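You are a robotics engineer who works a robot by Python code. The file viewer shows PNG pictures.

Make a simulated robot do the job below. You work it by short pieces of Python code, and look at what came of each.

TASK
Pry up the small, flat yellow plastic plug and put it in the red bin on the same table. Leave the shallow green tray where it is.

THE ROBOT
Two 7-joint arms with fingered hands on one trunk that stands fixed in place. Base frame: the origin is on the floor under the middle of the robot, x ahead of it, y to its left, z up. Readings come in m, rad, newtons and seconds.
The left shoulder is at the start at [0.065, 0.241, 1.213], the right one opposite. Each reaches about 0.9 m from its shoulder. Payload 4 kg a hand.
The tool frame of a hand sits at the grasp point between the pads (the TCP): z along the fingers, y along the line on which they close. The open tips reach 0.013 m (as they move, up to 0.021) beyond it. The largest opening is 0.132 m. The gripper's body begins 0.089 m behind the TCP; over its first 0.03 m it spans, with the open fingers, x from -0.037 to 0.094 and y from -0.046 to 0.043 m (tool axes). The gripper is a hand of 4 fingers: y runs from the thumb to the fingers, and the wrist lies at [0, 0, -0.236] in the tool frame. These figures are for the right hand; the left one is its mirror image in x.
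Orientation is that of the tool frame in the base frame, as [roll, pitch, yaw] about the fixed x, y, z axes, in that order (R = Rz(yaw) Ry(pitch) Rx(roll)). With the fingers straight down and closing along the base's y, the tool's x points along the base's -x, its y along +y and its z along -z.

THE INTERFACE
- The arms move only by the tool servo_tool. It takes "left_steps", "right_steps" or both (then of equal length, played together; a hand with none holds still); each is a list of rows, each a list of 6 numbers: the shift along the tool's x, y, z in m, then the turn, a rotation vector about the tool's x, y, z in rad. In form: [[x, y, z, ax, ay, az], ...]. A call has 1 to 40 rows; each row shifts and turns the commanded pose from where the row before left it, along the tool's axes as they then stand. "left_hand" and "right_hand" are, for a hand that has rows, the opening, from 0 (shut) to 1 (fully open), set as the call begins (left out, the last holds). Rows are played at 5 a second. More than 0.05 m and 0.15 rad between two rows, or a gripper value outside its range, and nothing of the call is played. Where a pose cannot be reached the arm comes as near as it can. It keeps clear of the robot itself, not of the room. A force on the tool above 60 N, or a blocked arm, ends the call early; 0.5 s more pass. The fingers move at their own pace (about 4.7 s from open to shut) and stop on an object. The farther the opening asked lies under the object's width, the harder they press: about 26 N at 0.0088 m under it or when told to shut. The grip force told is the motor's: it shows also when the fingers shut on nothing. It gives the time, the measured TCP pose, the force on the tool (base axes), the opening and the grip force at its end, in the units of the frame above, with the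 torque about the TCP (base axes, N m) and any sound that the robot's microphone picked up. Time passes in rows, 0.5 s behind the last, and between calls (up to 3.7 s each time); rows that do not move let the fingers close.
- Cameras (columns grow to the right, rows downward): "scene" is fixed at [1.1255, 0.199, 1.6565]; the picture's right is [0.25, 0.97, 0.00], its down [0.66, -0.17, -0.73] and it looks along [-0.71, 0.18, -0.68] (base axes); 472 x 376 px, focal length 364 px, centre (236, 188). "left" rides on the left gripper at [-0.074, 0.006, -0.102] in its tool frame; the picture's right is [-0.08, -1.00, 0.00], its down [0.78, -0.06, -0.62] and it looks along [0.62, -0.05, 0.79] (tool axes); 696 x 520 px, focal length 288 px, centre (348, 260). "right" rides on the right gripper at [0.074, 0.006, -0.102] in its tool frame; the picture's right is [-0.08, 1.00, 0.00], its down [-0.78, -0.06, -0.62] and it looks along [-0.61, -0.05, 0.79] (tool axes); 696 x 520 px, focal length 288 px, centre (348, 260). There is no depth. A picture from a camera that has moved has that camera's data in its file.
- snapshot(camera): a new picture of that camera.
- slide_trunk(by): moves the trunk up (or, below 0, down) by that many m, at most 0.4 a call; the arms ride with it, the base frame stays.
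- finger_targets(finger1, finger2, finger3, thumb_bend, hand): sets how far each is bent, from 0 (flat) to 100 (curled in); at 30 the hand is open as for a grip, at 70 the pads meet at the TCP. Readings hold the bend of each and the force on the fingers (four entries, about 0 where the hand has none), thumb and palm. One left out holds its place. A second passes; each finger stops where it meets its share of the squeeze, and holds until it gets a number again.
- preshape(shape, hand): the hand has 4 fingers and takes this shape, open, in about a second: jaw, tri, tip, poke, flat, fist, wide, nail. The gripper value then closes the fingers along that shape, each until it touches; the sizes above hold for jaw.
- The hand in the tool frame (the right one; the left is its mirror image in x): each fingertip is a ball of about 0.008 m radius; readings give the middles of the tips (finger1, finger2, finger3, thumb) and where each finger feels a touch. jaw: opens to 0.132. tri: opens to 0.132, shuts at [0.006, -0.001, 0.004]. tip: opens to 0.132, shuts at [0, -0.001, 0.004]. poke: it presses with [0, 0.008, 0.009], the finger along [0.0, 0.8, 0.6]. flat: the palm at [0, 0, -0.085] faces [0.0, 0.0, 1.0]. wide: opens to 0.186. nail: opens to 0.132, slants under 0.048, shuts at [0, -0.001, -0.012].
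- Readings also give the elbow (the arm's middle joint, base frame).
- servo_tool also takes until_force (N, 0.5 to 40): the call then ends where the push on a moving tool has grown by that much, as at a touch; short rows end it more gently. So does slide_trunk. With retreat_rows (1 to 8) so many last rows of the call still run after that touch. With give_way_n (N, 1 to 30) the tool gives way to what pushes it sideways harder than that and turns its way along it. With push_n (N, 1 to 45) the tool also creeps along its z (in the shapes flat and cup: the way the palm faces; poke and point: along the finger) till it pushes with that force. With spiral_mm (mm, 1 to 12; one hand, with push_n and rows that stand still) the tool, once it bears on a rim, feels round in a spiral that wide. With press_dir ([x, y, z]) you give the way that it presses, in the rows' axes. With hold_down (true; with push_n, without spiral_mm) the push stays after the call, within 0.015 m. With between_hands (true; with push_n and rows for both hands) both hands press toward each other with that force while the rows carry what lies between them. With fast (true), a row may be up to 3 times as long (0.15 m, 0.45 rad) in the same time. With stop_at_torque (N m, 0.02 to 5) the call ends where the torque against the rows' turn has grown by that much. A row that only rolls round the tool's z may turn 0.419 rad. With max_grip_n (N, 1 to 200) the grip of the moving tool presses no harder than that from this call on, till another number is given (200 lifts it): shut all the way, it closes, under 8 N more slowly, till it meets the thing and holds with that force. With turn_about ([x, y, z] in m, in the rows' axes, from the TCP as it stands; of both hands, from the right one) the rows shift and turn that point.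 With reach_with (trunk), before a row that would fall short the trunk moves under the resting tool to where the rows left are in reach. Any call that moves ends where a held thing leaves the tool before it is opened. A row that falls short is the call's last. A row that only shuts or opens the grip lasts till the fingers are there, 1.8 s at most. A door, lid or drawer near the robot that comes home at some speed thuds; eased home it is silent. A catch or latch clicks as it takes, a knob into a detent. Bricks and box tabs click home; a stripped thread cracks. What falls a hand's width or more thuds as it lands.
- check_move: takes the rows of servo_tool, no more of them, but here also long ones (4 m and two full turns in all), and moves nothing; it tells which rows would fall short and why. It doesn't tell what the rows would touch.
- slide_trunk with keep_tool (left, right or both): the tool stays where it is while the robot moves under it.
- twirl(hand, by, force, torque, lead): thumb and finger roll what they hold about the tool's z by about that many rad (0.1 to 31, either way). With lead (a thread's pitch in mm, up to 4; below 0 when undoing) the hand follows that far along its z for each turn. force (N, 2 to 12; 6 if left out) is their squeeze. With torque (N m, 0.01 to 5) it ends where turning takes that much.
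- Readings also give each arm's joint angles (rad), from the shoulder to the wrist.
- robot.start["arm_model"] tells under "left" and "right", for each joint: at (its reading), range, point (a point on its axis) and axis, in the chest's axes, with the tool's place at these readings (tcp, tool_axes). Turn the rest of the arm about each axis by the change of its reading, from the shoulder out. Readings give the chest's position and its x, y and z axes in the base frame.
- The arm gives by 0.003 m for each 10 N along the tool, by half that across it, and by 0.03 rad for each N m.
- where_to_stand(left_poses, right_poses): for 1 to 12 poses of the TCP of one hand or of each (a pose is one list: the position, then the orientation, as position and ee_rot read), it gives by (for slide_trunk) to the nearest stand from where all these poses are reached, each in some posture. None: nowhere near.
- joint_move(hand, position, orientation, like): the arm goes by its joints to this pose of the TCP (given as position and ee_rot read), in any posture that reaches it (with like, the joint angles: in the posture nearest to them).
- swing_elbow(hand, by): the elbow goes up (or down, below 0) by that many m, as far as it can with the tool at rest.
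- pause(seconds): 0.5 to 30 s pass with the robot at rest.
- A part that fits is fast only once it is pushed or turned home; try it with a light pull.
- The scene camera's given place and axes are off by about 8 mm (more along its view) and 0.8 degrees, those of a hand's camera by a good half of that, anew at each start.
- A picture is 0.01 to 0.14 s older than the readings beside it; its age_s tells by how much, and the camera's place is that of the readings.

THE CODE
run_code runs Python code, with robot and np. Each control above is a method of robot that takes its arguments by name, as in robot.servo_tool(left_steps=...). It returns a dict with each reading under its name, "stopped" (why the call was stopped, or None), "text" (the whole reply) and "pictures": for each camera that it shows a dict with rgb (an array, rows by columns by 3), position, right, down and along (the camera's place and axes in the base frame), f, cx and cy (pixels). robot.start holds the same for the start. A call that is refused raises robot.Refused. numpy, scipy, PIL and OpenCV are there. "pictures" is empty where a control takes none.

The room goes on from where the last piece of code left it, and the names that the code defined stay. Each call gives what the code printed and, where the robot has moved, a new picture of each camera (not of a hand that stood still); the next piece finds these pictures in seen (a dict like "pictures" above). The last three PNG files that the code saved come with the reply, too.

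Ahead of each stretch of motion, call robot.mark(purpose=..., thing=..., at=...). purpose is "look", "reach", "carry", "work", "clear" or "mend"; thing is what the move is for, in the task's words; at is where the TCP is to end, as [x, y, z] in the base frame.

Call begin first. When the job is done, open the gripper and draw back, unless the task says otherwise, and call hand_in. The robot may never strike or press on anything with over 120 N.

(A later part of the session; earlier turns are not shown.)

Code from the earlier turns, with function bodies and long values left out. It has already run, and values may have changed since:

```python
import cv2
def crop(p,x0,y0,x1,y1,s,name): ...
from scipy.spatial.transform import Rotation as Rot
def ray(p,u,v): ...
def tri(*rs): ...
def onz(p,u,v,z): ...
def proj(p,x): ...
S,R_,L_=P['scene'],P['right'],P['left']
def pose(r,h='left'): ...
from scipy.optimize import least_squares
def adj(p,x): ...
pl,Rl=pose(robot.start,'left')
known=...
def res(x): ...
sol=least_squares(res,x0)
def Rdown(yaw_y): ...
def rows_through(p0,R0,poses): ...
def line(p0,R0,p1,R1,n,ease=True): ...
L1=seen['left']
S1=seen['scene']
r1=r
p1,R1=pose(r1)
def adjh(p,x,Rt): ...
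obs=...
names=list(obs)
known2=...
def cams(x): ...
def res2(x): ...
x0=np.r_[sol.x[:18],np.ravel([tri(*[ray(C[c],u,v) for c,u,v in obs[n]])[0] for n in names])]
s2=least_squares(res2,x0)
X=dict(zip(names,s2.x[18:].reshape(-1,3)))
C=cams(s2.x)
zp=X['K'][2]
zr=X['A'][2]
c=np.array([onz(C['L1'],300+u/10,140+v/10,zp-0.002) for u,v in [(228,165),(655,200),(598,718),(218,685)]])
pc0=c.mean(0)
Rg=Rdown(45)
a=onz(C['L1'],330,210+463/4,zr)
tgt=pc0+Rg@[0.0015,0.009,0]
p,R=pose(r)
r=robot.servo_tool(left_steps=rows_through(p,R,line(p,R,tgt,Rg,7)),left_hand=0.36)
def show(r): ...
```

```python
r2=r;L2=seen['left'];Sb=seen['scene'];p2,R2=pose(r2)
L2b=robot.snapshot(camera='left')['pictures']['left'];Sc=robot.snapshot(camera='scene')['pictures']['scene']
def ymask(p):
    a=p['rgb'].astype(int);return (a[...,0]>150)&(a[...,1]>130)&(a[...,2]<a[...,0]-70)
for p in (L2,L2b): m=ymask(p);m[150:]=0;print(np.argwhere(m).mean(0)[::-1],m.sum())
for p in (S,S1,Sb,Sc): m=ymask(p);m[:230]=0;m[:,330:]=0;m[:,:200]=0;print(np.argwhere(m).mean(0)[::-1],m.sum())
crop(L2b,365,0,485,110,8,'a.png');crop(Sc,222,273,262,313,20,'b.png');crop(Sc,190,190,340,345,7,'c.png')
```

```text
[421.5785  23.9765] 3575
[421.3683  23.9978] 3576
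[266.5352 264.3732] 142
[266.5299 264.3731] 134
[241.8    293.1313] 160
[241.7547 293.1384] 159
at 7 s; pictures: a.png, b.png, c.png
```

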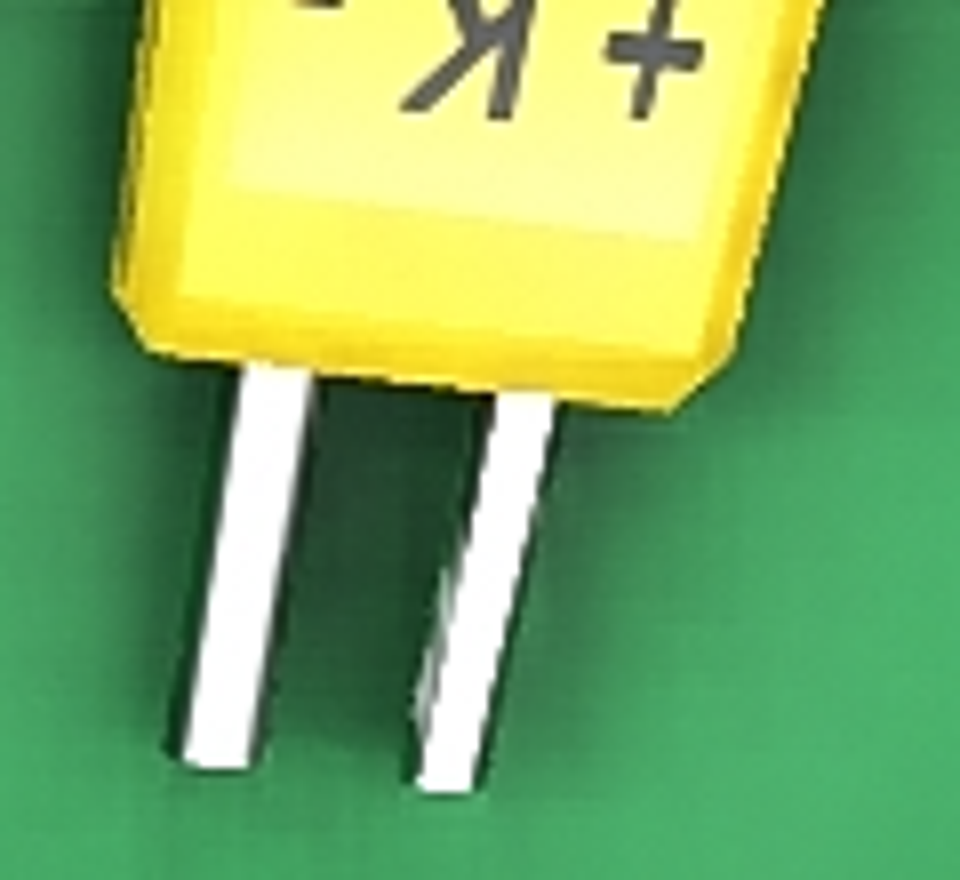

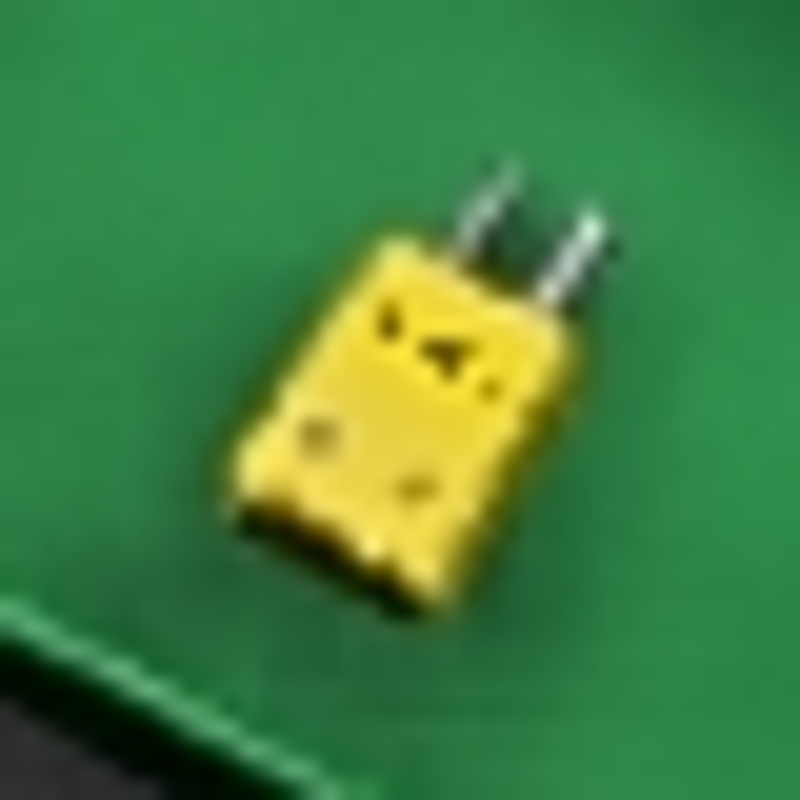

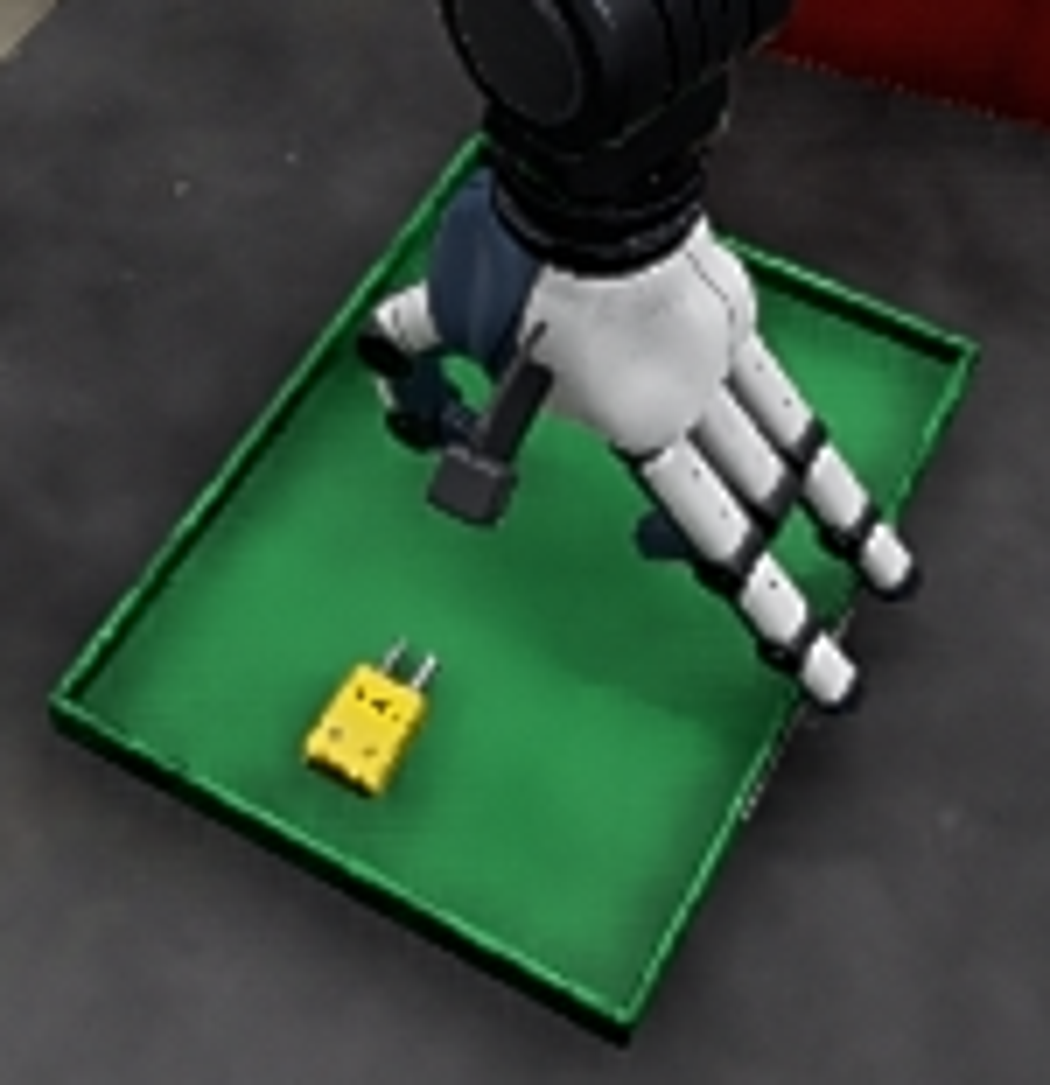

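```python
obs['A'].append(('L2',458,391.5));obs['B'].append(('L2',213,379));obs['binbot'].append(('L2',467,425)) if False else None
obs['plus2']=[('S',222+388/20,273+322/20),('L2',365+654/8,52/8)]
obs['K2']=[('S',222+450/20,273+353/20),('L2',365+497/8,25/8)]
names=list(obs)
def cams(x): return {'S':adj(S,x[:6]),'R':adj(R_,x[6:12]),'L':adjh(L_,x[12:18],Rl),'L1':adjh(L1,x[12:18],R1),'L2':adjh(L2b,x[12:18],R2)}
def res3(x):
    X=dict(zip(names,x[18:].reshape(-1,3)))
    return np.r_[res2(x),(X['K'][2]-X['K2'][2])/.0005,(X['K'][2]-X['plus2'][2])/.0005]
C=cams(s2.x)
x0=np.r_[s2.x[:18],np.ravel([tri(*[ray(C[c],u,v) for c,u,v in obs[n]])[0] for n in names])]
s3=least_squares(res3,x0);print(s3.x[:18].reshape(3,6),s3.cost);X=dict(zip(names,s3.x[18:].reshape(-1,3)));print(X)
C=cams(s3.x);zp=X['K'][2];zr=X['A'][2]
g=lambda u,v:onz(C['L2'],365+u/8,v/8,zp-0.002)
a,b,c_,d=g(150,352),g(670,413),g(737,350),g(826,0);e,f=g(128,295),g(160,0)
print('end dir',np.degrees(np.arctan2(*(a-b)[[1,0]])),'side',np.degrees(np.arctan2(*(c_-d)[[1,0]])),np.degrees(np.arctan2(*(e-f)[[1,0]])),'w',np.linalg.norm(e-c_))
pc1=(a+b)/2-Rg[:,0]*0.0174;print(pc1,Rg.T@(pc1-pc0))
print(onz(C['S'],241.8,293.1,zp)-onz(C['S'],266.5,264.4,zp)+pc0)
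for q in [(67,0),(79,0),(213,379)]: print(q,Rg.T@(onz(C['L2'],*q,zr)-pc1))
t=pc1.copy();t[2]=0.959;t2=t.copy();t2[2]=0.93;t3=t.copy();t3[2]=1.0
print(robot.check_move(left_steps=rows_through(p2,R2,[(t,Rg),(t2,Rg),(t3,Rg)]))['text'])
print(robot.where_to_stand(left_poses=[[*map(float,t2),np.pi,0,np.radians(135)],[*map(float,t3),np.pi,0,np.radians(135)],[0.47,0.67,1.07,np.pi,0,np.radians(144)],[0.47,0.67,0.94,np.pi,0,np.radians(144)]])['text'])
```

```text
[[-0.0064 -0.0026 -0.0029 -0.008  -0.013   0.0021]
 [-0.0012  0.0037  0.003   0.0038 -0.0024  0.009 ]
 [-0.0013 -0.0043 -0.0036 -0.0031 -0.0017 -0.0052]] 27.0833428499365
{'A': array([0.4948, 0.413 , 0.9448]), 'B': array([0.635 , 0.553 , 0.9451]), 'D': array([0.69  , 0.2144, 0.9446]), 'binbot': array([0.3936, 0.4396, 0.9322]), 'bin1': array([0.3961, 0.4386, 1.031 ]), 'bin2': array([0.2373, 0.5544, 1.0325]), 'tc': array([0.081 , 0.5619, 0.9326]), 'K': array([0.662 , 0.3854, 0.9493]), 's1': array([0.6682, 0.3703, 0.9493]), 's2': array([0.6767, 0.3785, 0.9493]), 'plus2': array([0.715 , 0.3079, 0.9493]), 'K2': array([0.7195, 0.3121, 0.9493])}
end dir 44.498763224215544 side 134.93217672365944 135.99079323752483 w 0.02494101124622461
[0.7243 0.3077 0.9473] [-0.0924 -0.0104  0.0005]
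[0.7231 0.3067 0.9479]
(67, 0) [0.0148 0.111  0.0025]
(79, 0) [0.0144 0.1072 0.0025]
(213, 379) [0.2365 0.1102 0.0025]
every row is in reach
left fingertips at the last pose, as now bent (base frame): [[0.81, 0.362, 1.01], [0.745, 0.33, 1.011], [0.777, 0.394, 1.01], [0.699, 0.284, 1.011]]
by: -0.1
at 7 s; pictures: scene
```

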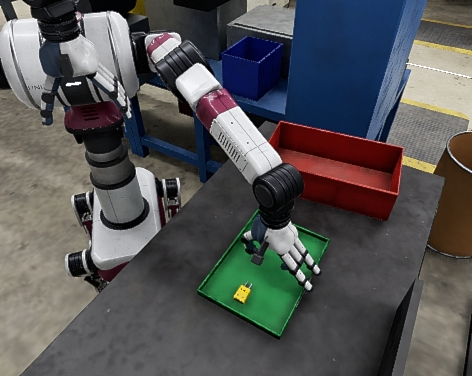

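```python
tg=pc1+Rg@[0.0015,-0.007,0]
for dx in (0,0.005,0.01,0.02):
    t=tg+[dx,0,0];t[2]=0.959;t2=t.copy();t2[2]=0.93
    print(dx,t2+Rg@[0,0.0316,-0.0105],robot.check_move(left_steps=rows_through(p2,R2,[(t,Rg),(t2,Rg)]))['text'])
```

```text
0 [0.7406 0.3261 0.9405] every row is in reach
left fingertips at the last pose, as now bent (base frame): [[0.804, 0.358, 0.94], [0.739, 0.326, 0.941], [0.771, 0.39, 0.94], [0.693, 0.28, 0.942]]
0.005 [0.7456 0.3261 0.9405] every row is in reach
left fingertips at the last pose, as now bent (base frame): [[0.809, 0.358, 0.94], [0.744, 0.326, 0.941], [0.776, 0.39, 0.94], [0.698, 0.28, 0.942]]
0.01 [0.7506 0.3261 0.9405] left hand would fall short: row 1, 2 (row 1: the arm is stretched; short by 0.004 m and 0.0 rad; the last pose is in reach with the trunk moved by -0.1 m; with reach_with the robot looks for a place from which the rows are in reach)
left fingertips at the last pose, as now bent (base frame): [[0.814, 0.358, 0.94], [0.749, 0.326, 0.941], [0.781, 0.39, 0.94], [0.703, 0.28, 0.941]]
0.02 [0.7606 0.3261 0.9405] left hand would fall short: row 1, 2 (row 1: the arm is stretched; short by 0.019 m and 0.0 rad; the last pose is in reach with the trunk moved by -0.15 m; with reach_with the robot looks for a place from which the rows are in reach)
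left fingertips at the last pose, as now bent (base frame): [[0.824, 0.358, 0.94], [0.759, 0.326, 0.941], [0.791, 0.39, 0.94], [0.713, 0.28, 0.942]]
at 7 s; pictures: scene
```

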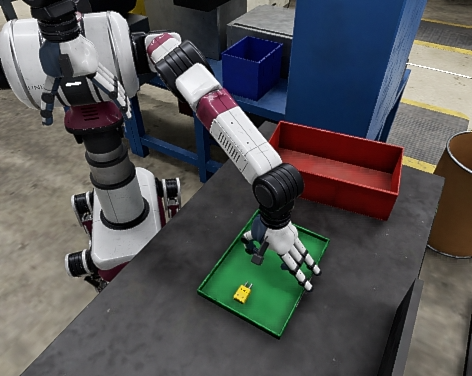

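```python
robot.mark(purpose="reach",thing="yellow plastic plug",at=[float(tg[0]),float(tg[1]),0.935])
r=robot.slide_trunk(by=-0.12,keep_tool="left");print(r['text'])
p,R=pose(r)
if r['stopped'] is None:
    t=tg.copy();t[2]=0.959
    rows=rows_through(p,R,line(p,R,t,Rg,7))
    ck=robot.check_move(left_steps=rows)['text'];print(ck)
    if ck.startswith('every'):
        r=robot.servo_tool(left_steps=rows);print(t);show(r)
```

```text
time_s: 9.2
left_position: [0.6719, 0.3866, 0.9602]
left_ee_rot: [3.133, 0.003, 2.355]
left_contact_force: [-0.8, -0.2, -0.6]
left_ft_torque: [0.02, -0.01, 0.01]
left_gripper_width: 0.0487
left_grasp_force: 0.0
left_shape: nail
left_bend: [2.0, 59.0, 2.0, 42.0]
left_finger forces: [0.0, 0.0, 0.0, 0.1, 0.1, 0.0]
left_fingertips: [[-0.0229, 0.1004, -0.01], [0.0002, 0.0316, -0.0105], [0.0234, 0.0996, -0.0106], [-0.0002, -0.0326, -0.0123]]
left_joint angles: [2.615, -0.098, -0.627, 1.285, 0.569, -1.178, 0.175]
left_elbow: [0.4117, 0.2235, 1.2924]
right_position: [0.4543, 0.066, 1.1494]
right_ee_rot: [3.14, -0.002, 3.14]
right_contact_force: [0.1, 0.4, -0.3]
right_ft_torque: [0.01, 0.0, -0.04]
right_gripper_width: 0.1319
right_grasp_force: 0.0
right_shape: jaw
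right_bend: [30.0, 30.0, 30.0, 30.0]
right_finger forces: [0.0, 0.0, 0.1, 0.0, 0.1, 0.1]
right_fingertips: [[0.0225, 0.0751, 0.0048], [0.0005, 0.074, 0.0047], [-0.0228, 0.0741, 0.0054], [0.0, -0.075, 0.004]]
right_joint angles: [2.969, 0.019, 1.173, 1.454, -0.476, -1.497, -0.415]
right_elbow: [0.3125, -0.2209, 1.3808]
trunk travel left (down, up): [-0.106, 0.245]
chest position: [0.1171, -0.0004, 1.0936]
chest axes: [[0.9431, 0.0, -0.3324], [0.0, 1.0, 0.0], [0.3324, 0.0, 0.9431]]
every row is in reach
left fingertips at the last pose, as now bent (base frame): [[0.806, 0.359, 0.968], [0.742, 0.327, 0.969], [0.774, 0.391, 0.968], [0.696, 0.281, 0.97]]
[0.7183 0.3038 0.959 ]
stopped: None
time_s: 11.1
left_position: [0.72, 0.3051, 0.9588]
left_ee_rot: [-3.139, 0.0, 2.358]
left_contact_force: [0.5, 0.3, 1.1]
left_ft_torque: [0.02, 0.02, -0.02]
left_gripper_width: 0.0487
left_grasp_force: 0.0
left_shape: nail
left_bend: [2.0, 59.0, 2.0, 42.0]
left_finger forces: [0.0, 0.0, 0.0, 0.0, 0.0, 0.0]
left_fingertips: [[-0.0229, 0.1004, -0.01], [0.0002, 0.0316, -0.0105], [0.0234, 0.0996, -0.0106], [-0.0002, -0.0326, -0.0123]]
left_joint angles: [2.52, -0.18, -0.572, 1.079, 0.588, -1.278, 0.374]
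left_elbow: [0.4299, 0.1948, 1.263]
left joints allow a turn about the tool's z of: [4.014, -0.698]
at 11 s; pictures: scene, right, left
```

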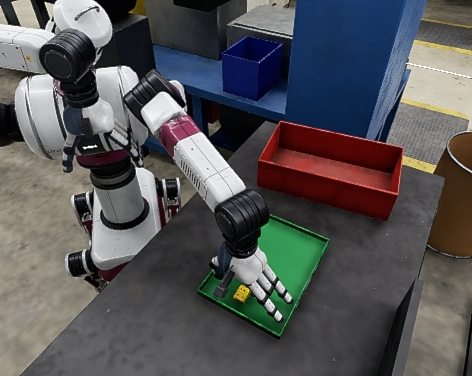

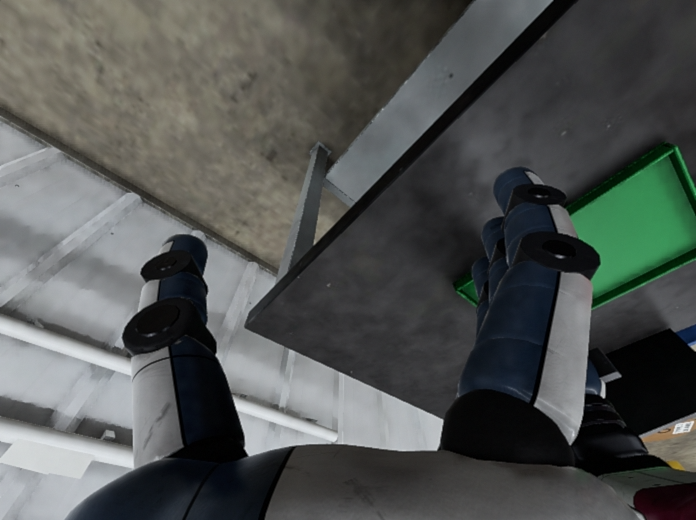

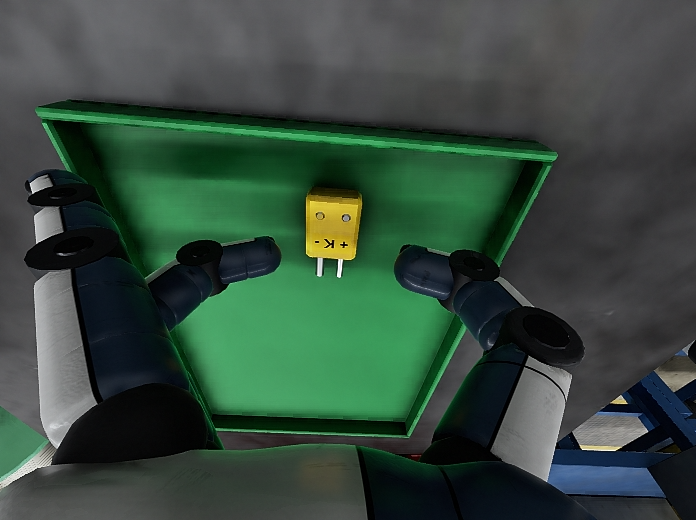

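```python
r3=r;L3=seen['left'];p3,R3=pose(r3)
obs['A'].append(('L3',409.5,436));obs['D'].append(('L3',557,156));obs['C']=[('S',279.8,335.8),('L3',35.5,109)]
obs['plus2'].append(('L3',343,244.5));obs['K2'].append(('L3',329.5,243.5))
names=list(obs)
def cams(x): return {'S':adj(S,x[:6]),'R':adj(R_,x[6:12]),'L':adjh(L_,x[12:18],Rl),'L1':adjh(L1,x[12:18],R1),'L2':adjh(L2b,x[12:18],R2),'L3':adjh(L3,x[12:18],R3)}
C=cams(s3.x)
x0=np.r_[s3.x[:18],np.ravel([tri(*[ray(C[c],u,v) for c,u,v in obs[n]])[0] for n in names])]
s4=least_squares(res3,x0);print(s4.x[:18].reshape(3,6),s4.cost);X=dict(zip(names,s4.x[18:].reshape(-1,3)));print(X)
C=cams(s4.x);zp=X['K2'][2];zr=X['C'][2]
T=lambda u,v,z:R3.T@(onz(C['L3'],u,v,z)-p3)
for q in [(306.5,193),(362.5,197),(354.5,260),(305,256)]:print('plug',T(*q,zp-0.002))
for q in [(35.5,109),(43,116),(67,168),(73,168)]:print('rim',T(*q,zr))
for nm,q,xx in [('f2',(281.5,256),0),('th',(394,268),0),('f1',(24.5,185),-0.025)]:
    o,d=ray(C['L3'],*q);o=R3.T@(o-p3);d=R3.T@d;print(nm,o+d*(-0.011-o[2])/d[2])
crop(L3,10,90,130,230,7,'a.png');crop(L3,240,170,440,300,6,'b.png');crop(seen['scene'],210,260,310,345,10,'c.png')
```

```text
[[-0.0064 -0.0043 -0.0016 -0.0076 -0.0141  0.0001]
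 [-0.0018  0.0031  0.0033  0.0042 -0.0012  0.0078]
 [-0.0009 -0.0045 -0.0032 -0.003  -0.0023 -0.0016]] 32.69153087060704
{'A': array([0.4943, 0.4132, 0.944 ]), 'B': array([0.6353, 0.5535, 0.9443]), 'D': array([0.6891, 0.2131, 0.9439]), 'binbot': array([0.3931, 0.4406, 0.9311]), 'bin1': array([0.3958, 0.4386, 1.0306]), 'bin2': array([0.2376, 0.5549, 1.0323]), 'tc': array([0.0808, 0.563 , 0.9316]), 'K': array([0.6612, 0.3861, 0.947 ]), 's1': array([0.6674, 0.3709, 0.947 ]), 's2': array([0.676 , 0.3791, 0.947 ]), 'plus2': array([0.7142, 0.3075, 0.947 ]), 'K2': array([0.7189, 0.3118, 0.9471]), 'C': array([0.8322, 0.3539, 0.946 ])}
plug [-0.0192  0.0151  0.0137]
plug [-0.0192 -0.0097  0.0137]
plug [ 0.0164 -0.0094  0.0137]
plug [0.0158 0.0162 0.0137]
rim [-0.045   0.1137  0.0125]
rim [-0.0428  0.1123  0.0125]
rim [-0.023   0.1136  0.0125]
rim [-0.0232  0.1111  0.0125]
f2 [-0.0024  0.0225 -0.011 ]
th [ 0.0001 -0.0242 -0.011 ]
f1 [-0.0261  0.1086 -0.011 ]
at 11 s; pictures: a.png, b.png, c.png
```

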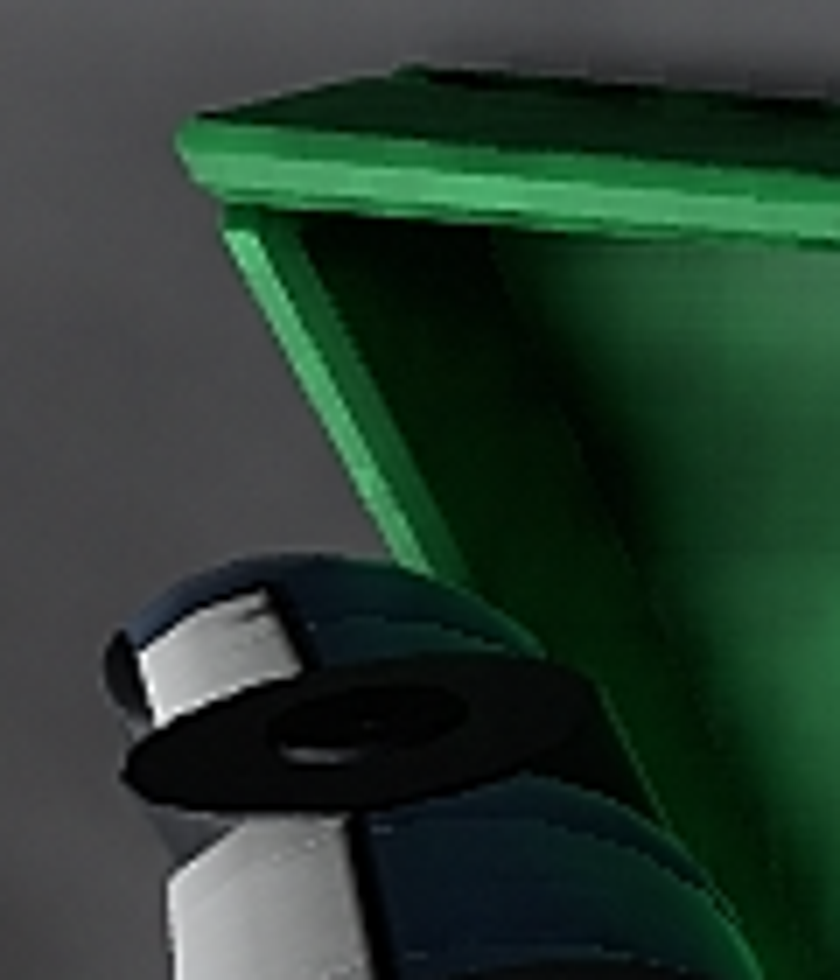

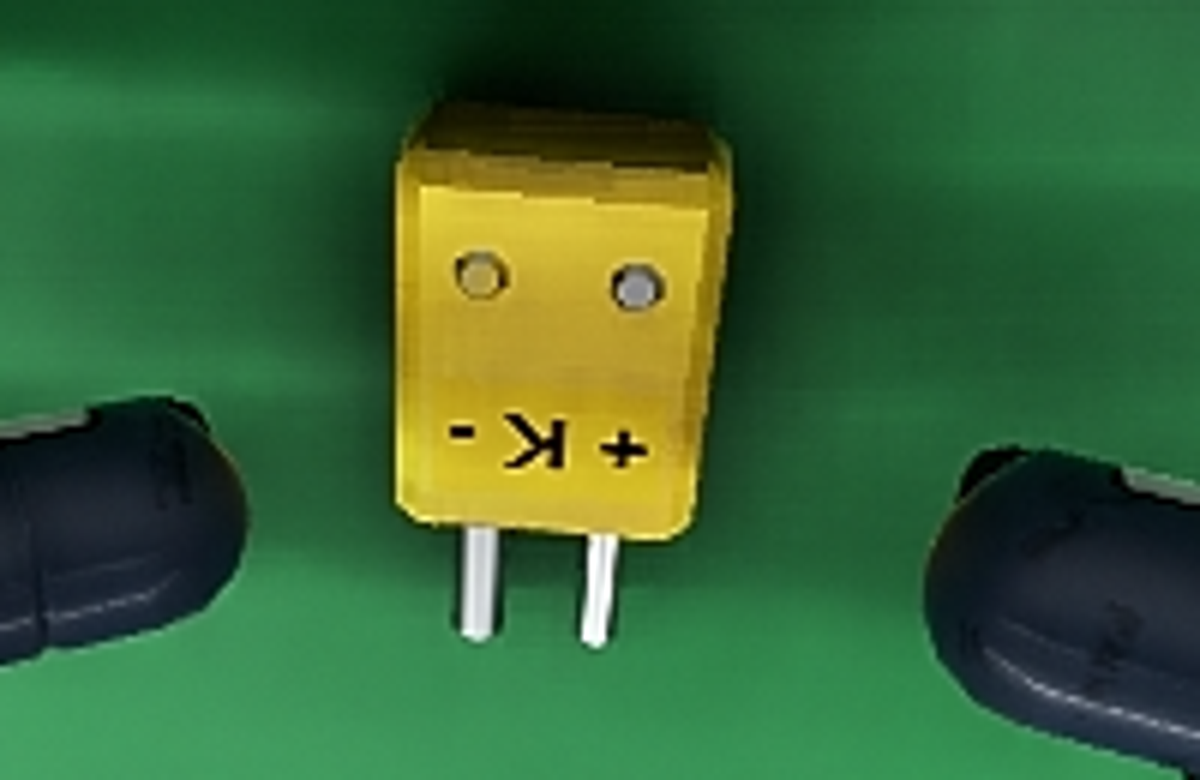

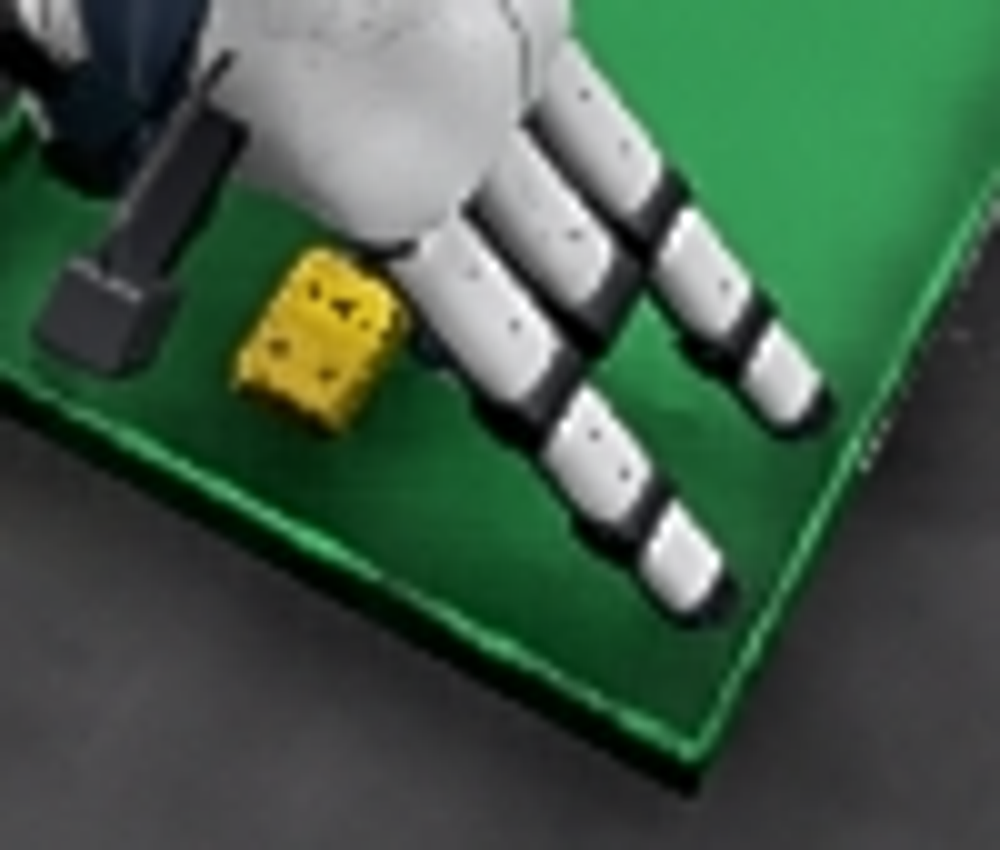

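```python
t=p3+R3@[0,-0.0035,0.026]
robot.mark(purpose="reach",thing="yellow plastic plug",at=[float(v) for v in t])
r=robot.servo_tool(left_steps=[[0,-0.002,0.004,0,0,0],[0,-0.0015,0.004,0,0,0],[0,0,0.005,0,0,0],[0,0,0.004,0,0,0],[0,0,0.004,0,0,0]],until_force=4)
show(r)
m=ymask(r['pictures']['left']);m[400:]=0;cen=np.argwhere(m).mean(0)[::-1];print(cen,m.sum())
if r['stopped'] is None and abs(cen[0]-320)<15 and abs(cen[1]-252)<25:
    r=robot.servo_tool(left_steps=[[0]*6]*4,push_n=3);show(r)
```

```text
stopped: None
time_s: 12.5
left_position: [0.7171, 0.3013, 0.9363]
left_ee_rot: [-3.139, 0.0, 2.358]
left_contact_force: [-0.2, -0.5, 1.1]
left_ft_torque: [-0.03, 0.0, -0.04]
left_gripper_width: 0.0487
left_grasp_force: 0.0
left_shape: nail
left_bend: [2.0, 59.0, 2.0, 42.0]
left_finger forces: [0.0, 0.1, 0.1, 0.1, 0.2, 0.0]
left_fingertips: [[-0.0229, 0.1004, -0.01], [0.0002, 0.0316, -0.0105], [0.0234, 0.0996, -0.0106], [-0.0002, -0.0326, -0.0123]]
left_joint angles: [2.506, -0.19, -0.557, 1.122, 0.597, -1.223, 0.365]
left_elbow: [0.4297, 0.1926, 1.2579]
left joints allow a turn about the tool's z of: [4.014, -0.524]
Traceback (most recent call last):
  File "code16", line 6, in <module>
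    m=ymask(r['pictures']['left']);m[400:]=0;cen=np.argwhere(m).mean(0)[::-1];print(cen,m.sum())
            ~~~~~~~~~~~~~^^^^^^^^
KeyError: 'left'
at 13 s; pictures: scene, left
```

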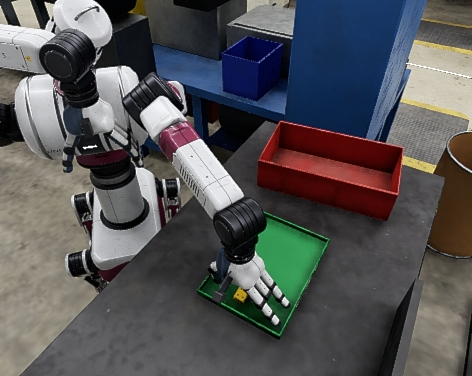

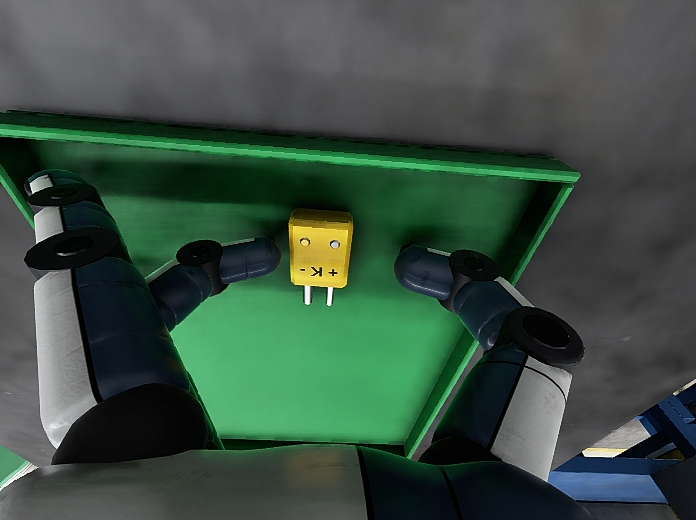

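```python
robot.mark(purpose="work",thing="yellow plastic plug",at=[0.717,0.301,0.932])
r=robot.servo_tool(left_steps=[[0]*6]*5,push_n=3);show(r)
if r['stopped'] is None and r['left_contact_force'][2]>1.5:
    r=robot.servo_tool(left_steps=[[0]*6]*8,left_hand=0.0,max_grip_n=5,push_n=3);show(r)
```

```text
stopped: None
time_s: 13.8
left_position: [0.7179, 0.3029, 0.9309]
left_ee_rot: [-3.141, 0.0, 2.358]
left_contact_force: [0.4, -0.8, 1.4]
left_mean force: [0.33, 0.1, 0.14]
left_ft_torque: [0.03, -0.03, 0.0]
left_gripper_width: 0.0487
left_grasp_force: 0.1
left_shape: nail
left_bend: [2.0, 59.0, 2.0, 42.0]
left_finger forces: [0.1, 1.2, 0.1, 0.0, 0.0, 0.1]
left_fingertips: [[-0.0229, 0.1004, -0.01], [0.0002, 0.0316, -0.0105], [0.0234, 0.0996, -0.0106], [-0.0002, -0.0326, -0.0123]]
left_touch: [-, [0.0009, 0.0284, -0.0032], -, -]
left_joint angles: [2.501, -0.19, -0.553, 1.126, 0.599, -1.211, 0.363]
left_elbow: [0.4303, 0.192, 1.2554]
left joints allow a turn about the tool's z of: [4.014, -0.524]
at 14 s; pictures: scene, left
```

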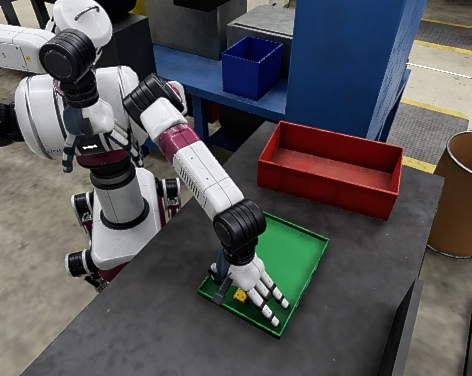

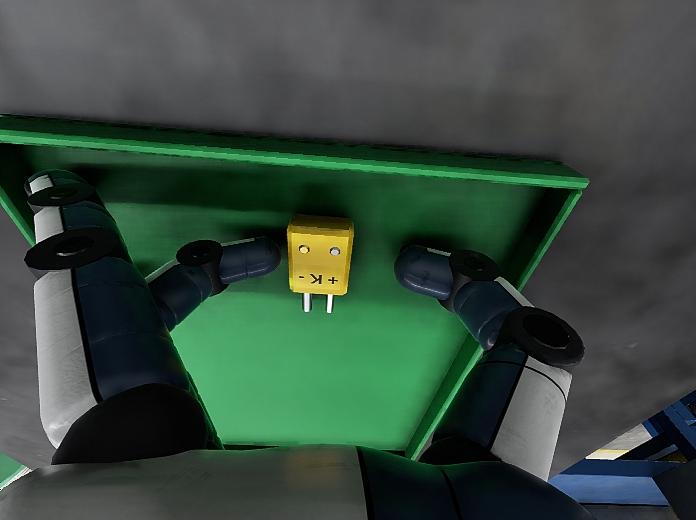

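```python
r=robot.servo_tool(left_steps=[[0]*6]*3,push_n=3);show(r)
if r['stopped'] is None:
    r=robot.servo_tool(left_steps=[[0]*6]*8,left_hand=0.0,max_grip_n=5,push_n=3);show(r)
```

```text
stopped: None
time_s: 14.6
left_position: [0.7179, 0.3029, 0.9306]
left_ee_rot: [3.14, 0.0, 2.357]
left_contact_force: [0.2, 0.5, 3.4]
left_mean force: [-0.07, 0.51, 2.62]
left_ft_torque: [0.07, -0.09, 0.03]
left_gripper_width: 0.0487
left_grasp_force: 0.0
left_shape: nail
left_bend: [2.0, 59.0, 2.0, 42.0]
left_finger forces: [0.2, 2.9, 0.3, 0.1, 0.1, 0.0]
left_fingertips: [[-0.0229, 0.1004, -0.01], [0.0002, 0.0316, -0.0105], [0.0234, 0.0996, -0.0106], [-0.0002, -0.0337, -0.0126]]
left_touch: [-, [-0.0001, 0.028, -0.0037], -, -]
left_joint angles: [2.501, -0.192, -0.553, 1.127, 0.597, -1.208, 0.363]
left_elbow: [0.4303, 0.192, 1.2554]
left joints allow a turn about the tool's z of: [4.014, -0.524]
stopped: None
time_s: 18.0
left_position: [0.7182, 0.3024, 0.9335]
left_ee_rot: [3.13, 0.001, 2.356]
left_contact_force: [0.5, 0.7, 3.6]
left_mean force: [1.28, 1.28, 4.03]
left_ft_torque: [0.29, -0.3, 0.01]
left_gripper_width: 0.0181
left_grasp_force: 5.2
left_shape: nail
left_bend: [8.0, 72.0, 8.0, 50.0]
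left_finger forces: [2.4, 5.6, 2.1, 0.1, 5.5, 0.1]
left_fingertips: [[-0.0228, 0.0952, -0.006], [-0.0004, 0.0143, -0.0114], [0.0227, 0.0945, -0.0053], [0.0005, -0.0241, -0.0123]]
left_touch: [[-0.0224, 0.0946, 0.001], [-0.0007, 0.0078, -0.0103], [0.0229, 0.0951, 0.001], [0.0, -0.0173, -0.0133]]
left_joint angles: [2.506, -0.195, -0.555, 1.134, 0.597, -1.199, 0.363]
left_elbow: [0.435, 0.1924, 1.2572]
left joints allow a turn about the tool's z of: [4.014, -0.524]
at 18 s; pictures: scene, left
```

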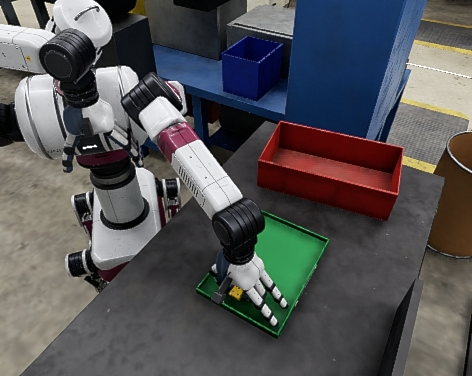

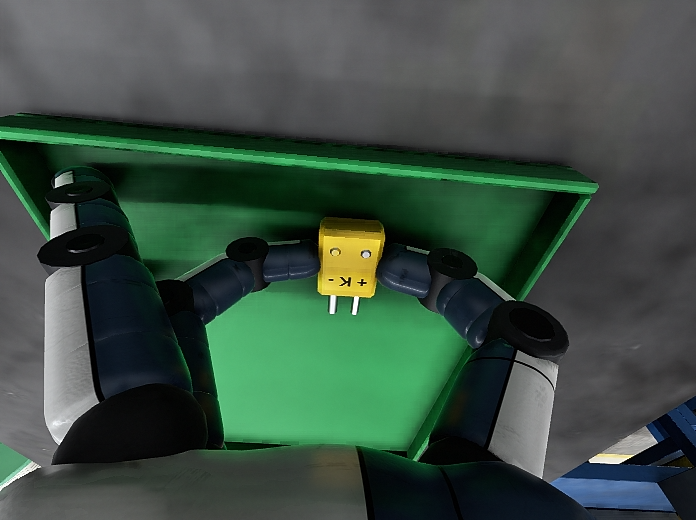

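```python
Lg=seen['left'];rg=r
robot.mark(purpose="carry",thing="yellow plastic plug",at=[0.718,0.302,0.973])
r=robot.servo_tool(left_steps=[[0,0,-0.008,0,0,0]]*5);show(r)
```

```text
stopped: None
time_s: 19.5
left_position: [0.7168, 0.3019, 0.9696]
left_ee_rot: [3.14, -0.003, 2.356]
left_contact_force: [-0.2, -0.3, -0.4]
left_ft_torque: [0.0, -0.02, -0.03]
left_gripper_width: 0.0181
left_grasp_force: 5.0
left_shape: nail
left_bend: [12.0, 72.0, 12.0, 50.0]
left_finger forces: [0.0, 5.6, 0.1, 0.0, 5.6, 0.0]
left_fingertips: [[-0.0229, 0.0908, -0.0033], [-0.0004, 0.0143, -0.0114], [0.0226, 0.0915, -0.0032], [0.0005, -0.0241, -0.0123]]
left_touch: [-, [-0.0008, 0.0079, -0.0111], -, [0.0, -0.0168, -0.0121]]
left_joint angles: [2.548, -0.185, -0.562, 1.086, 0.571, -1.292, 0.384]
left_elbow: [0.4255, 0.1938, 1.2714]
left joints allow a turn about the tool's z of: [4.014, -0.698]
at 20 s; pictures: scene, left
```

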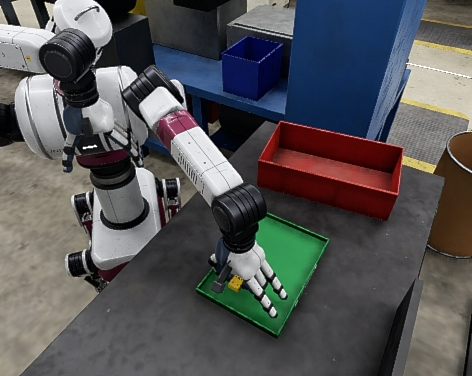

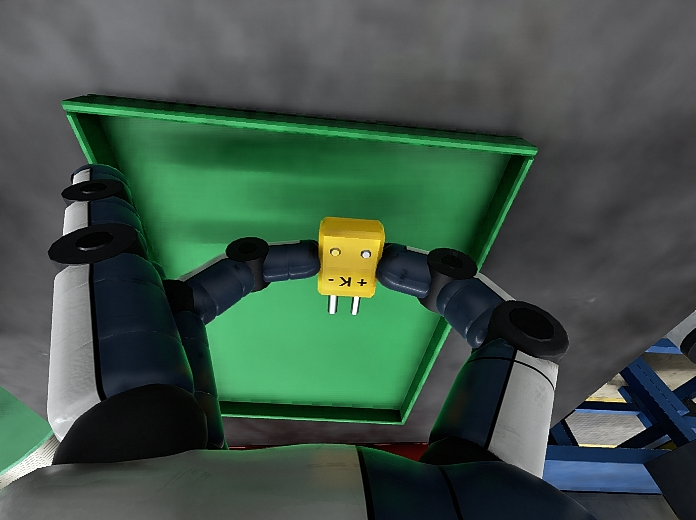

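```python
B=np.array([onz(C['S'],*q,1.031) for q in [(280.5,121.5),(403.3,147.5),(397.5,194),(259,160)]]);bc=B.mean(0)
hd=np.degrees(np.arctan2(*(B[1]+B[2]-B[0]-B[3])[[1,0]]));Rb=Rdown(hd);print(B,bc,hd)
tb=bc+Rb@[0.022,-0.012,0];tb[2]=0.965
p,R=pose(r)
ctl=np.array([p,[p[0],p[1],1.08],[*(0.6*p+0.4*tb)[:2],1.09],[tb[0],tb[1],1.13],[tb[0],tb[1],1.10],tb])
from math import comb
u=np.linspace(0,1,400);cur=sum(comb(5,i)*((1-u)**(5-i)*u**i)[:,None]*ctl[i] for i in range(6))
sl=np.r_[0,np.cumsum(np.linalg.norm(np.diff(cur,axis=0),axis=1))]
n=26;rv=Rot.from_matrix(R.T@Rb).as_rotvec();poses=[]
for i in range(1,n+1):
    s=0.5-0.5*np.cos(np.pi*i/n);q=np.array([np.interp(s*sl[-1],sl,cur[:,k]) for k in range(3)])
    poses.append((q,R@Rot.from_rotvec(rv*min(1,s/0.8)).as_matrix()))
rel=np.array([Rb.T@(q-bc) for q,_ in poses]);print(rel)
ok=all(-z>0.03 for x,y,z in rel if -0.15<x<-0.05)
rows=rows_through(p,R,poses);ck=robot.check_move(left_steps=rows)['text'];print(ok,ck,max(np.linalg.norm(x[:3]) for x in rows))
if ok and ck.startswith('every'):
    robot.mark(purpose="carry",thing="yellow plastic plug",at=[float(tb[0]),float(tb[1]),0.94])
    r=robot.servo_tool(left_steps=rows);show(r)
```

```text
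[[0.2363 0.5574 1.031 ]
 [0.4457 0.8461 1.031 ]
 [0.6059 0.7277 1.031 ]
 [0.397  0.4399 1.031 ]] [0.4212 0.6428 1.031 ] 54.03681413698271
[[-0.4394 -0.1023  0.0592]
 [-0.4389 -0.1022  0.0526]
 [-0.4368 -0.1018  0.0418]
 [-0.4311 -0.1007  0.0279]
 [-0.4199 -0.0985  0.0127]
 [-0.4028 -0.0951 -0.0018]
 [-0.3806 -0.0908 -0.0148]
 [-0.3544 -0.0857 -0.026 ]
 [-0.3249 -0.0799 -0.0356]
 [-0.293  -0.0736 -0.0439]
 [-0.2591 -0.067  -0.0508]
 [-0.224  -0.0601 -0.0565]
 [-0.1882 -0.0531 -0.0609]
 [-0.1522 -0.0461 -0.0638]
 [-0.1166 -0.0391 -0.0649]
 [-0.0821 -0.0324 -0.0637]
 [-0.0495 -0.026  -0.0592]
 [-0.0201 -0.0202 -0.0496]
 [ 0.0027 -0.0158 -0.0326]
 [ 0.0152 -0.0133 -0.0101]
 [ 0.02   -0.0124  0.0121]
 [ 0.0215 -0.0121  0.0311]
 [ 0.0219 -0.012   0.0462]
 [ 0.022  -0.012   0.0571]
 [ 0.022  -0.012   0.0638]
 [ 0.022  -0.012   0.066 ]]
True every row is in reach
left fingertips at the last pose, as now bent (base frame): [[0.468, 0.706, 0.969], [0.404, 0.657, 0.978], [0.431, 0.733, 0.969], [0.382, 0.626, 0.979]] 0.036778309225894555
stopped: None
time_s: 25.0
left_position: [0.3963, 0.6458, 0.967]
left_ee_rot: [-3.137, -0.003, 2.512]
left_contact_force: [-0.6, -0.6, -0.5]
left_ft_torque: [-0.02, -0.01, -0.02]
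left_gripper_width: 0.0177
left_grasp_force: 4.7
left_shape: nail
left_bend: [12.0, 71.0, 12.0, 50.0]
left_finger forces: [0.0, 5.2, 0.0, 0.1, 5.0, 0.0]
left_fingertips: [[-0.0229, 0.0908, -0.0033], [-0.0004, 0.0142, -0.0104], [0.0226, 0.0915, -0.0032], [0.0005, -0.0241, -0.0123]]
left_touch: [-, [0.0001, 0.0086, -0.0097], -, [-0.0002, -0.0169, -0.0117]]
left_joint angles: [2.676, 0.227, -1.286, 1.634, 0.777, -1.169, -0.635]
left_elbow: [0.3792, 0.3432, 1.3068]
left joints allow a turn about the tool's z of: [2.618, -3.84]
at 25 s; pictures: scene, left
```

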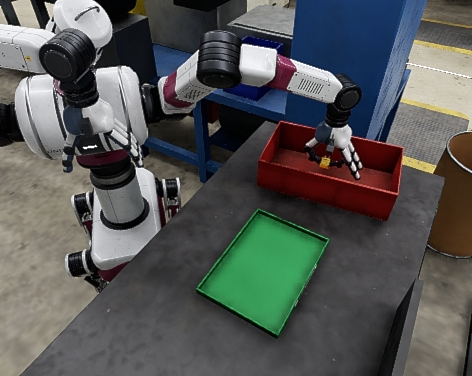

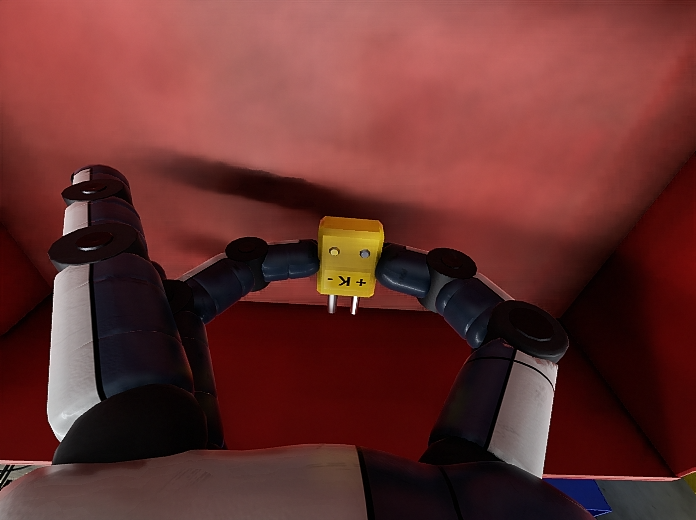

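```python
p,R=pose(r);Rt=R@Rot.from_rotvec([-0.07,0,0]).as_matrix()
poses=line(p,R,p-[0,0,0.025],Rt,5,ease=False)+[(p-[0,0,0.025+0.0015*i],Rt) for i in range(1,12)]
robot.mark(purpose="carry",thing="yellow plastic plug",at=[float(p[0]),float(p[1]),0.933])
r=robot.servo_tool(left_steps=rows_through(p,R,poses),until_force=2.5);show(r)
```

```text
stopped: stopped in row 14 (left hand): the force on the tool changed by as much as was asked; the commanded pose now lies on the row's line, as far along as the tool got
time_s: 28.3
left_position: [0.397, 0.6457, 0.9311]
left_ee_rot: [3.077, -0.002, 2.514]
left_contact_force: [0.0, 0.1, 0.0]
left_ft_torque: [0.02, 0.0, 0.03]
left_gripper_width: 0.0177
left_grasp_force: 5.0
left_shape: nail
left_bend: [12.0, 71.0, 12.0, 50.0]
left_finger forces: [0.2, 5.2, 0.2, 0.1, 5.8, 0.1]
left_fingertips: [[-0.0229, 0.0908, -0.0033], [-0.0001, 0.0149, -0.0099], [0.0226, 0.0915, -0.0032], [0.0005, -0.0241, -0.0123]]
left_touch: [-, [-0.0002, 0.0094, -0.0104], -, [-0.0003, -0.0172, -0.0112]]
left_joint angles: [2.67, 0.225, -1.234, 1.738, 0.864, -1.005, -0.703]
left_elbow: [0.3793, 0.346, 1.3046]
left joints allow a turn about the tool's z of: [2.618, -3.84]
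stopped in row 14 (left hand): the force on the tool changed by as much as was asked; the commanded pose now lies on the row's line, as far along as the tool got
at 28 s; pictures: scene, left
```

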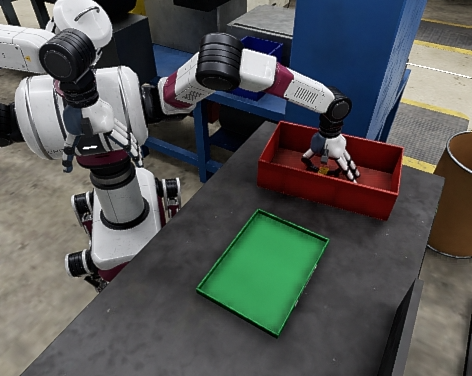

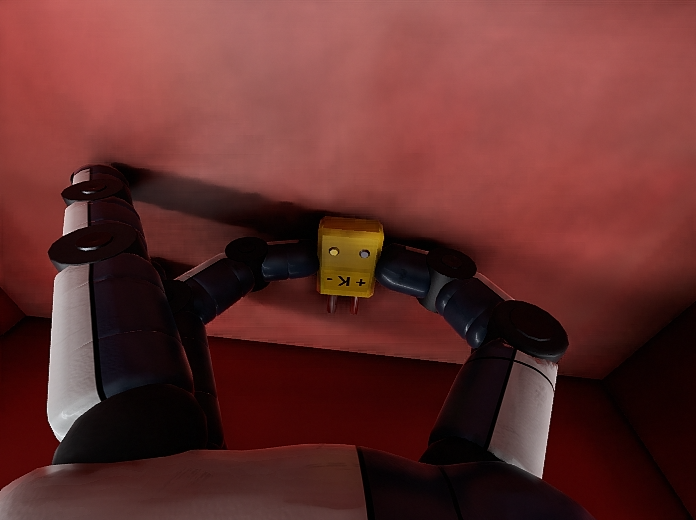

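```python
p,R=pose(r)
robot.mark(purpose="clear",thing="yellow plastic plug",at=[float(p[0]),float(p[1]),1.14])
r=robot.servo_tool(left_steps=[[0]*6]*2,left_hand=0.33);show(r)
if r['stopped'] is None and r['left_gripper_width']>0.032:
    p,R=pose(r)
    r=robot.servo_tool(left_steps=rows_through(p,R,line(p,R,[p[0],p[1],1.14],R,11)));show(r)
```

```text
stopped: None
time_s: 30.0
left_position: [0.3971, 0.6462, 0.9334]
left_ee_rot: [3.079, -0.004, 2.515]
left_contact_force: [-0.4, -2.0, 5.4]
left_mean force: [0.14, 0.44, 2.22]
left_ft_torque: [-0.15, 0.09, -0.04]
left_gripper_width: 0.0468
left_grasp_force: 0.0
left_shape: nail
left_bend: [6.0, 61.0, 2.0, 42.0]
left_finger forces: [0.0, 0.0, 0.0, 0.0, 5.2, 0.0]
left_fingertips: [[-0.0233, 0.0965, -0.0065], [0.0, 0.0305, -0.0108], [0.0226, 0.1012, -0.0108], [-0.0001, -0.0376, -0.0108]]
left_touch: [-, -, -, [-0.0019, -0.0314, -0.0007]]
left_joint angles: [2.669, 0.225, -1.237, 1.733, 0.859, -1.014, -0.7]
left_elbow: [0.3793, 0.346, 1.3046]
left joints allow a turn about the tool's z of: [2.618, -3.84]
stopped: None
time_s: 32.8
left_position: [0.3952, 0.6465, 1.1383]
left_ee_rot: [3.078, -0.003, 2.515]
left_contact_force: [0.2, 0.1, -0.3]
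left_ft_torque: [0.03, -0.03, -0.01]
left_gripper_width: 0.0468
left_grasp_force: 0.0
left_shape: nail
left_bend: [7.0, 61.0, 2.0, 42.0]
left_finger forces: [0.0, 0.0, 0.1, 0.0, 0.1, 0.0]
left_fingertips: [[-0.0221, 0.0963, -0.0069], [0.0, 0.0305, -0.0108], [0.0226, 0.1014, -0.0102], [-0.0004, -0.0321, -0.0129]]
left_joint angles: [2.768, 0.138, -1.569, 1.384, 0.749, -1.552, -0.593]
left_elbow: [0.3559, 0.3194, 1.3384]
left joints allow a turn about the tool's z of: [2.443, -3.84]
at 33 s; pictures: scene, left
```

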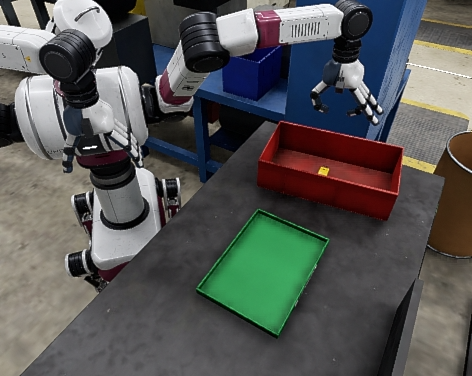

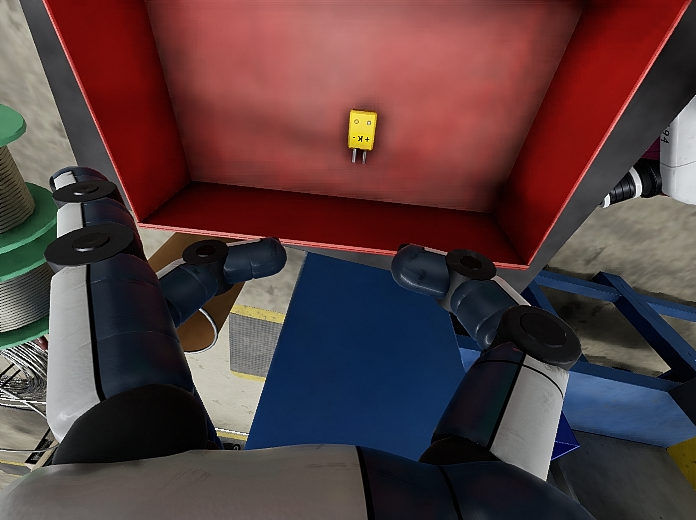

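```python
def rect(p,ch,z,box):
    a=p['rgb'].astype(int);o=[i for i in range(3) if i!=ch]
    m=(a[...,ch]>a[...,o[0]]+25)&(a[...,ch]>a[...,o[1]]+20)
    k=np.zeros_like(m);k[box[1]:box[3],box[0]:box[2]]=1
    n,lab,st,_=cv2.connectedComponentsWithStats(cv2.morphologyEx((m&k).astype(np.uint8),cv2.MORPH_CLOSE,np.ones((5,5))))
    pts=np.argwhere(lab==1+st[1:,4].argmax())[:,::-1]
    h=cv2.convexHull(pts.astype(np.int32))[:,0]
    return cv2.minAreaRect(np.float32([onz(C['S'],u,v,z)[:2]*1000 for u,v in h]))
for p in (S,seen['scene']):print(rect(p,1,0.944,(185,200,340,345)),rect(p,0,1.0,(250,112,410,225)))
```

```text
((660.7606201171875, 382.98736572265625), (205.6474609375, 286.86346435546875), 44.9857063293457) ((423.6163330078125, 635.465576171875), (385.545166015625, 322.8326721191406), 53.87074279785156)
((658.50927734375, 381.7877197265625), (205.90589904785156, 286.48095703125), 44.296024322509766) ((423.07122802734375, 635.4578247070312), (384.8720397949219, 322.99505615234375), 53.634788513183594)
at 33 s; pictures: none, as the robot has not moved
```

Request:
hand_in()

```text
Handed in.
```

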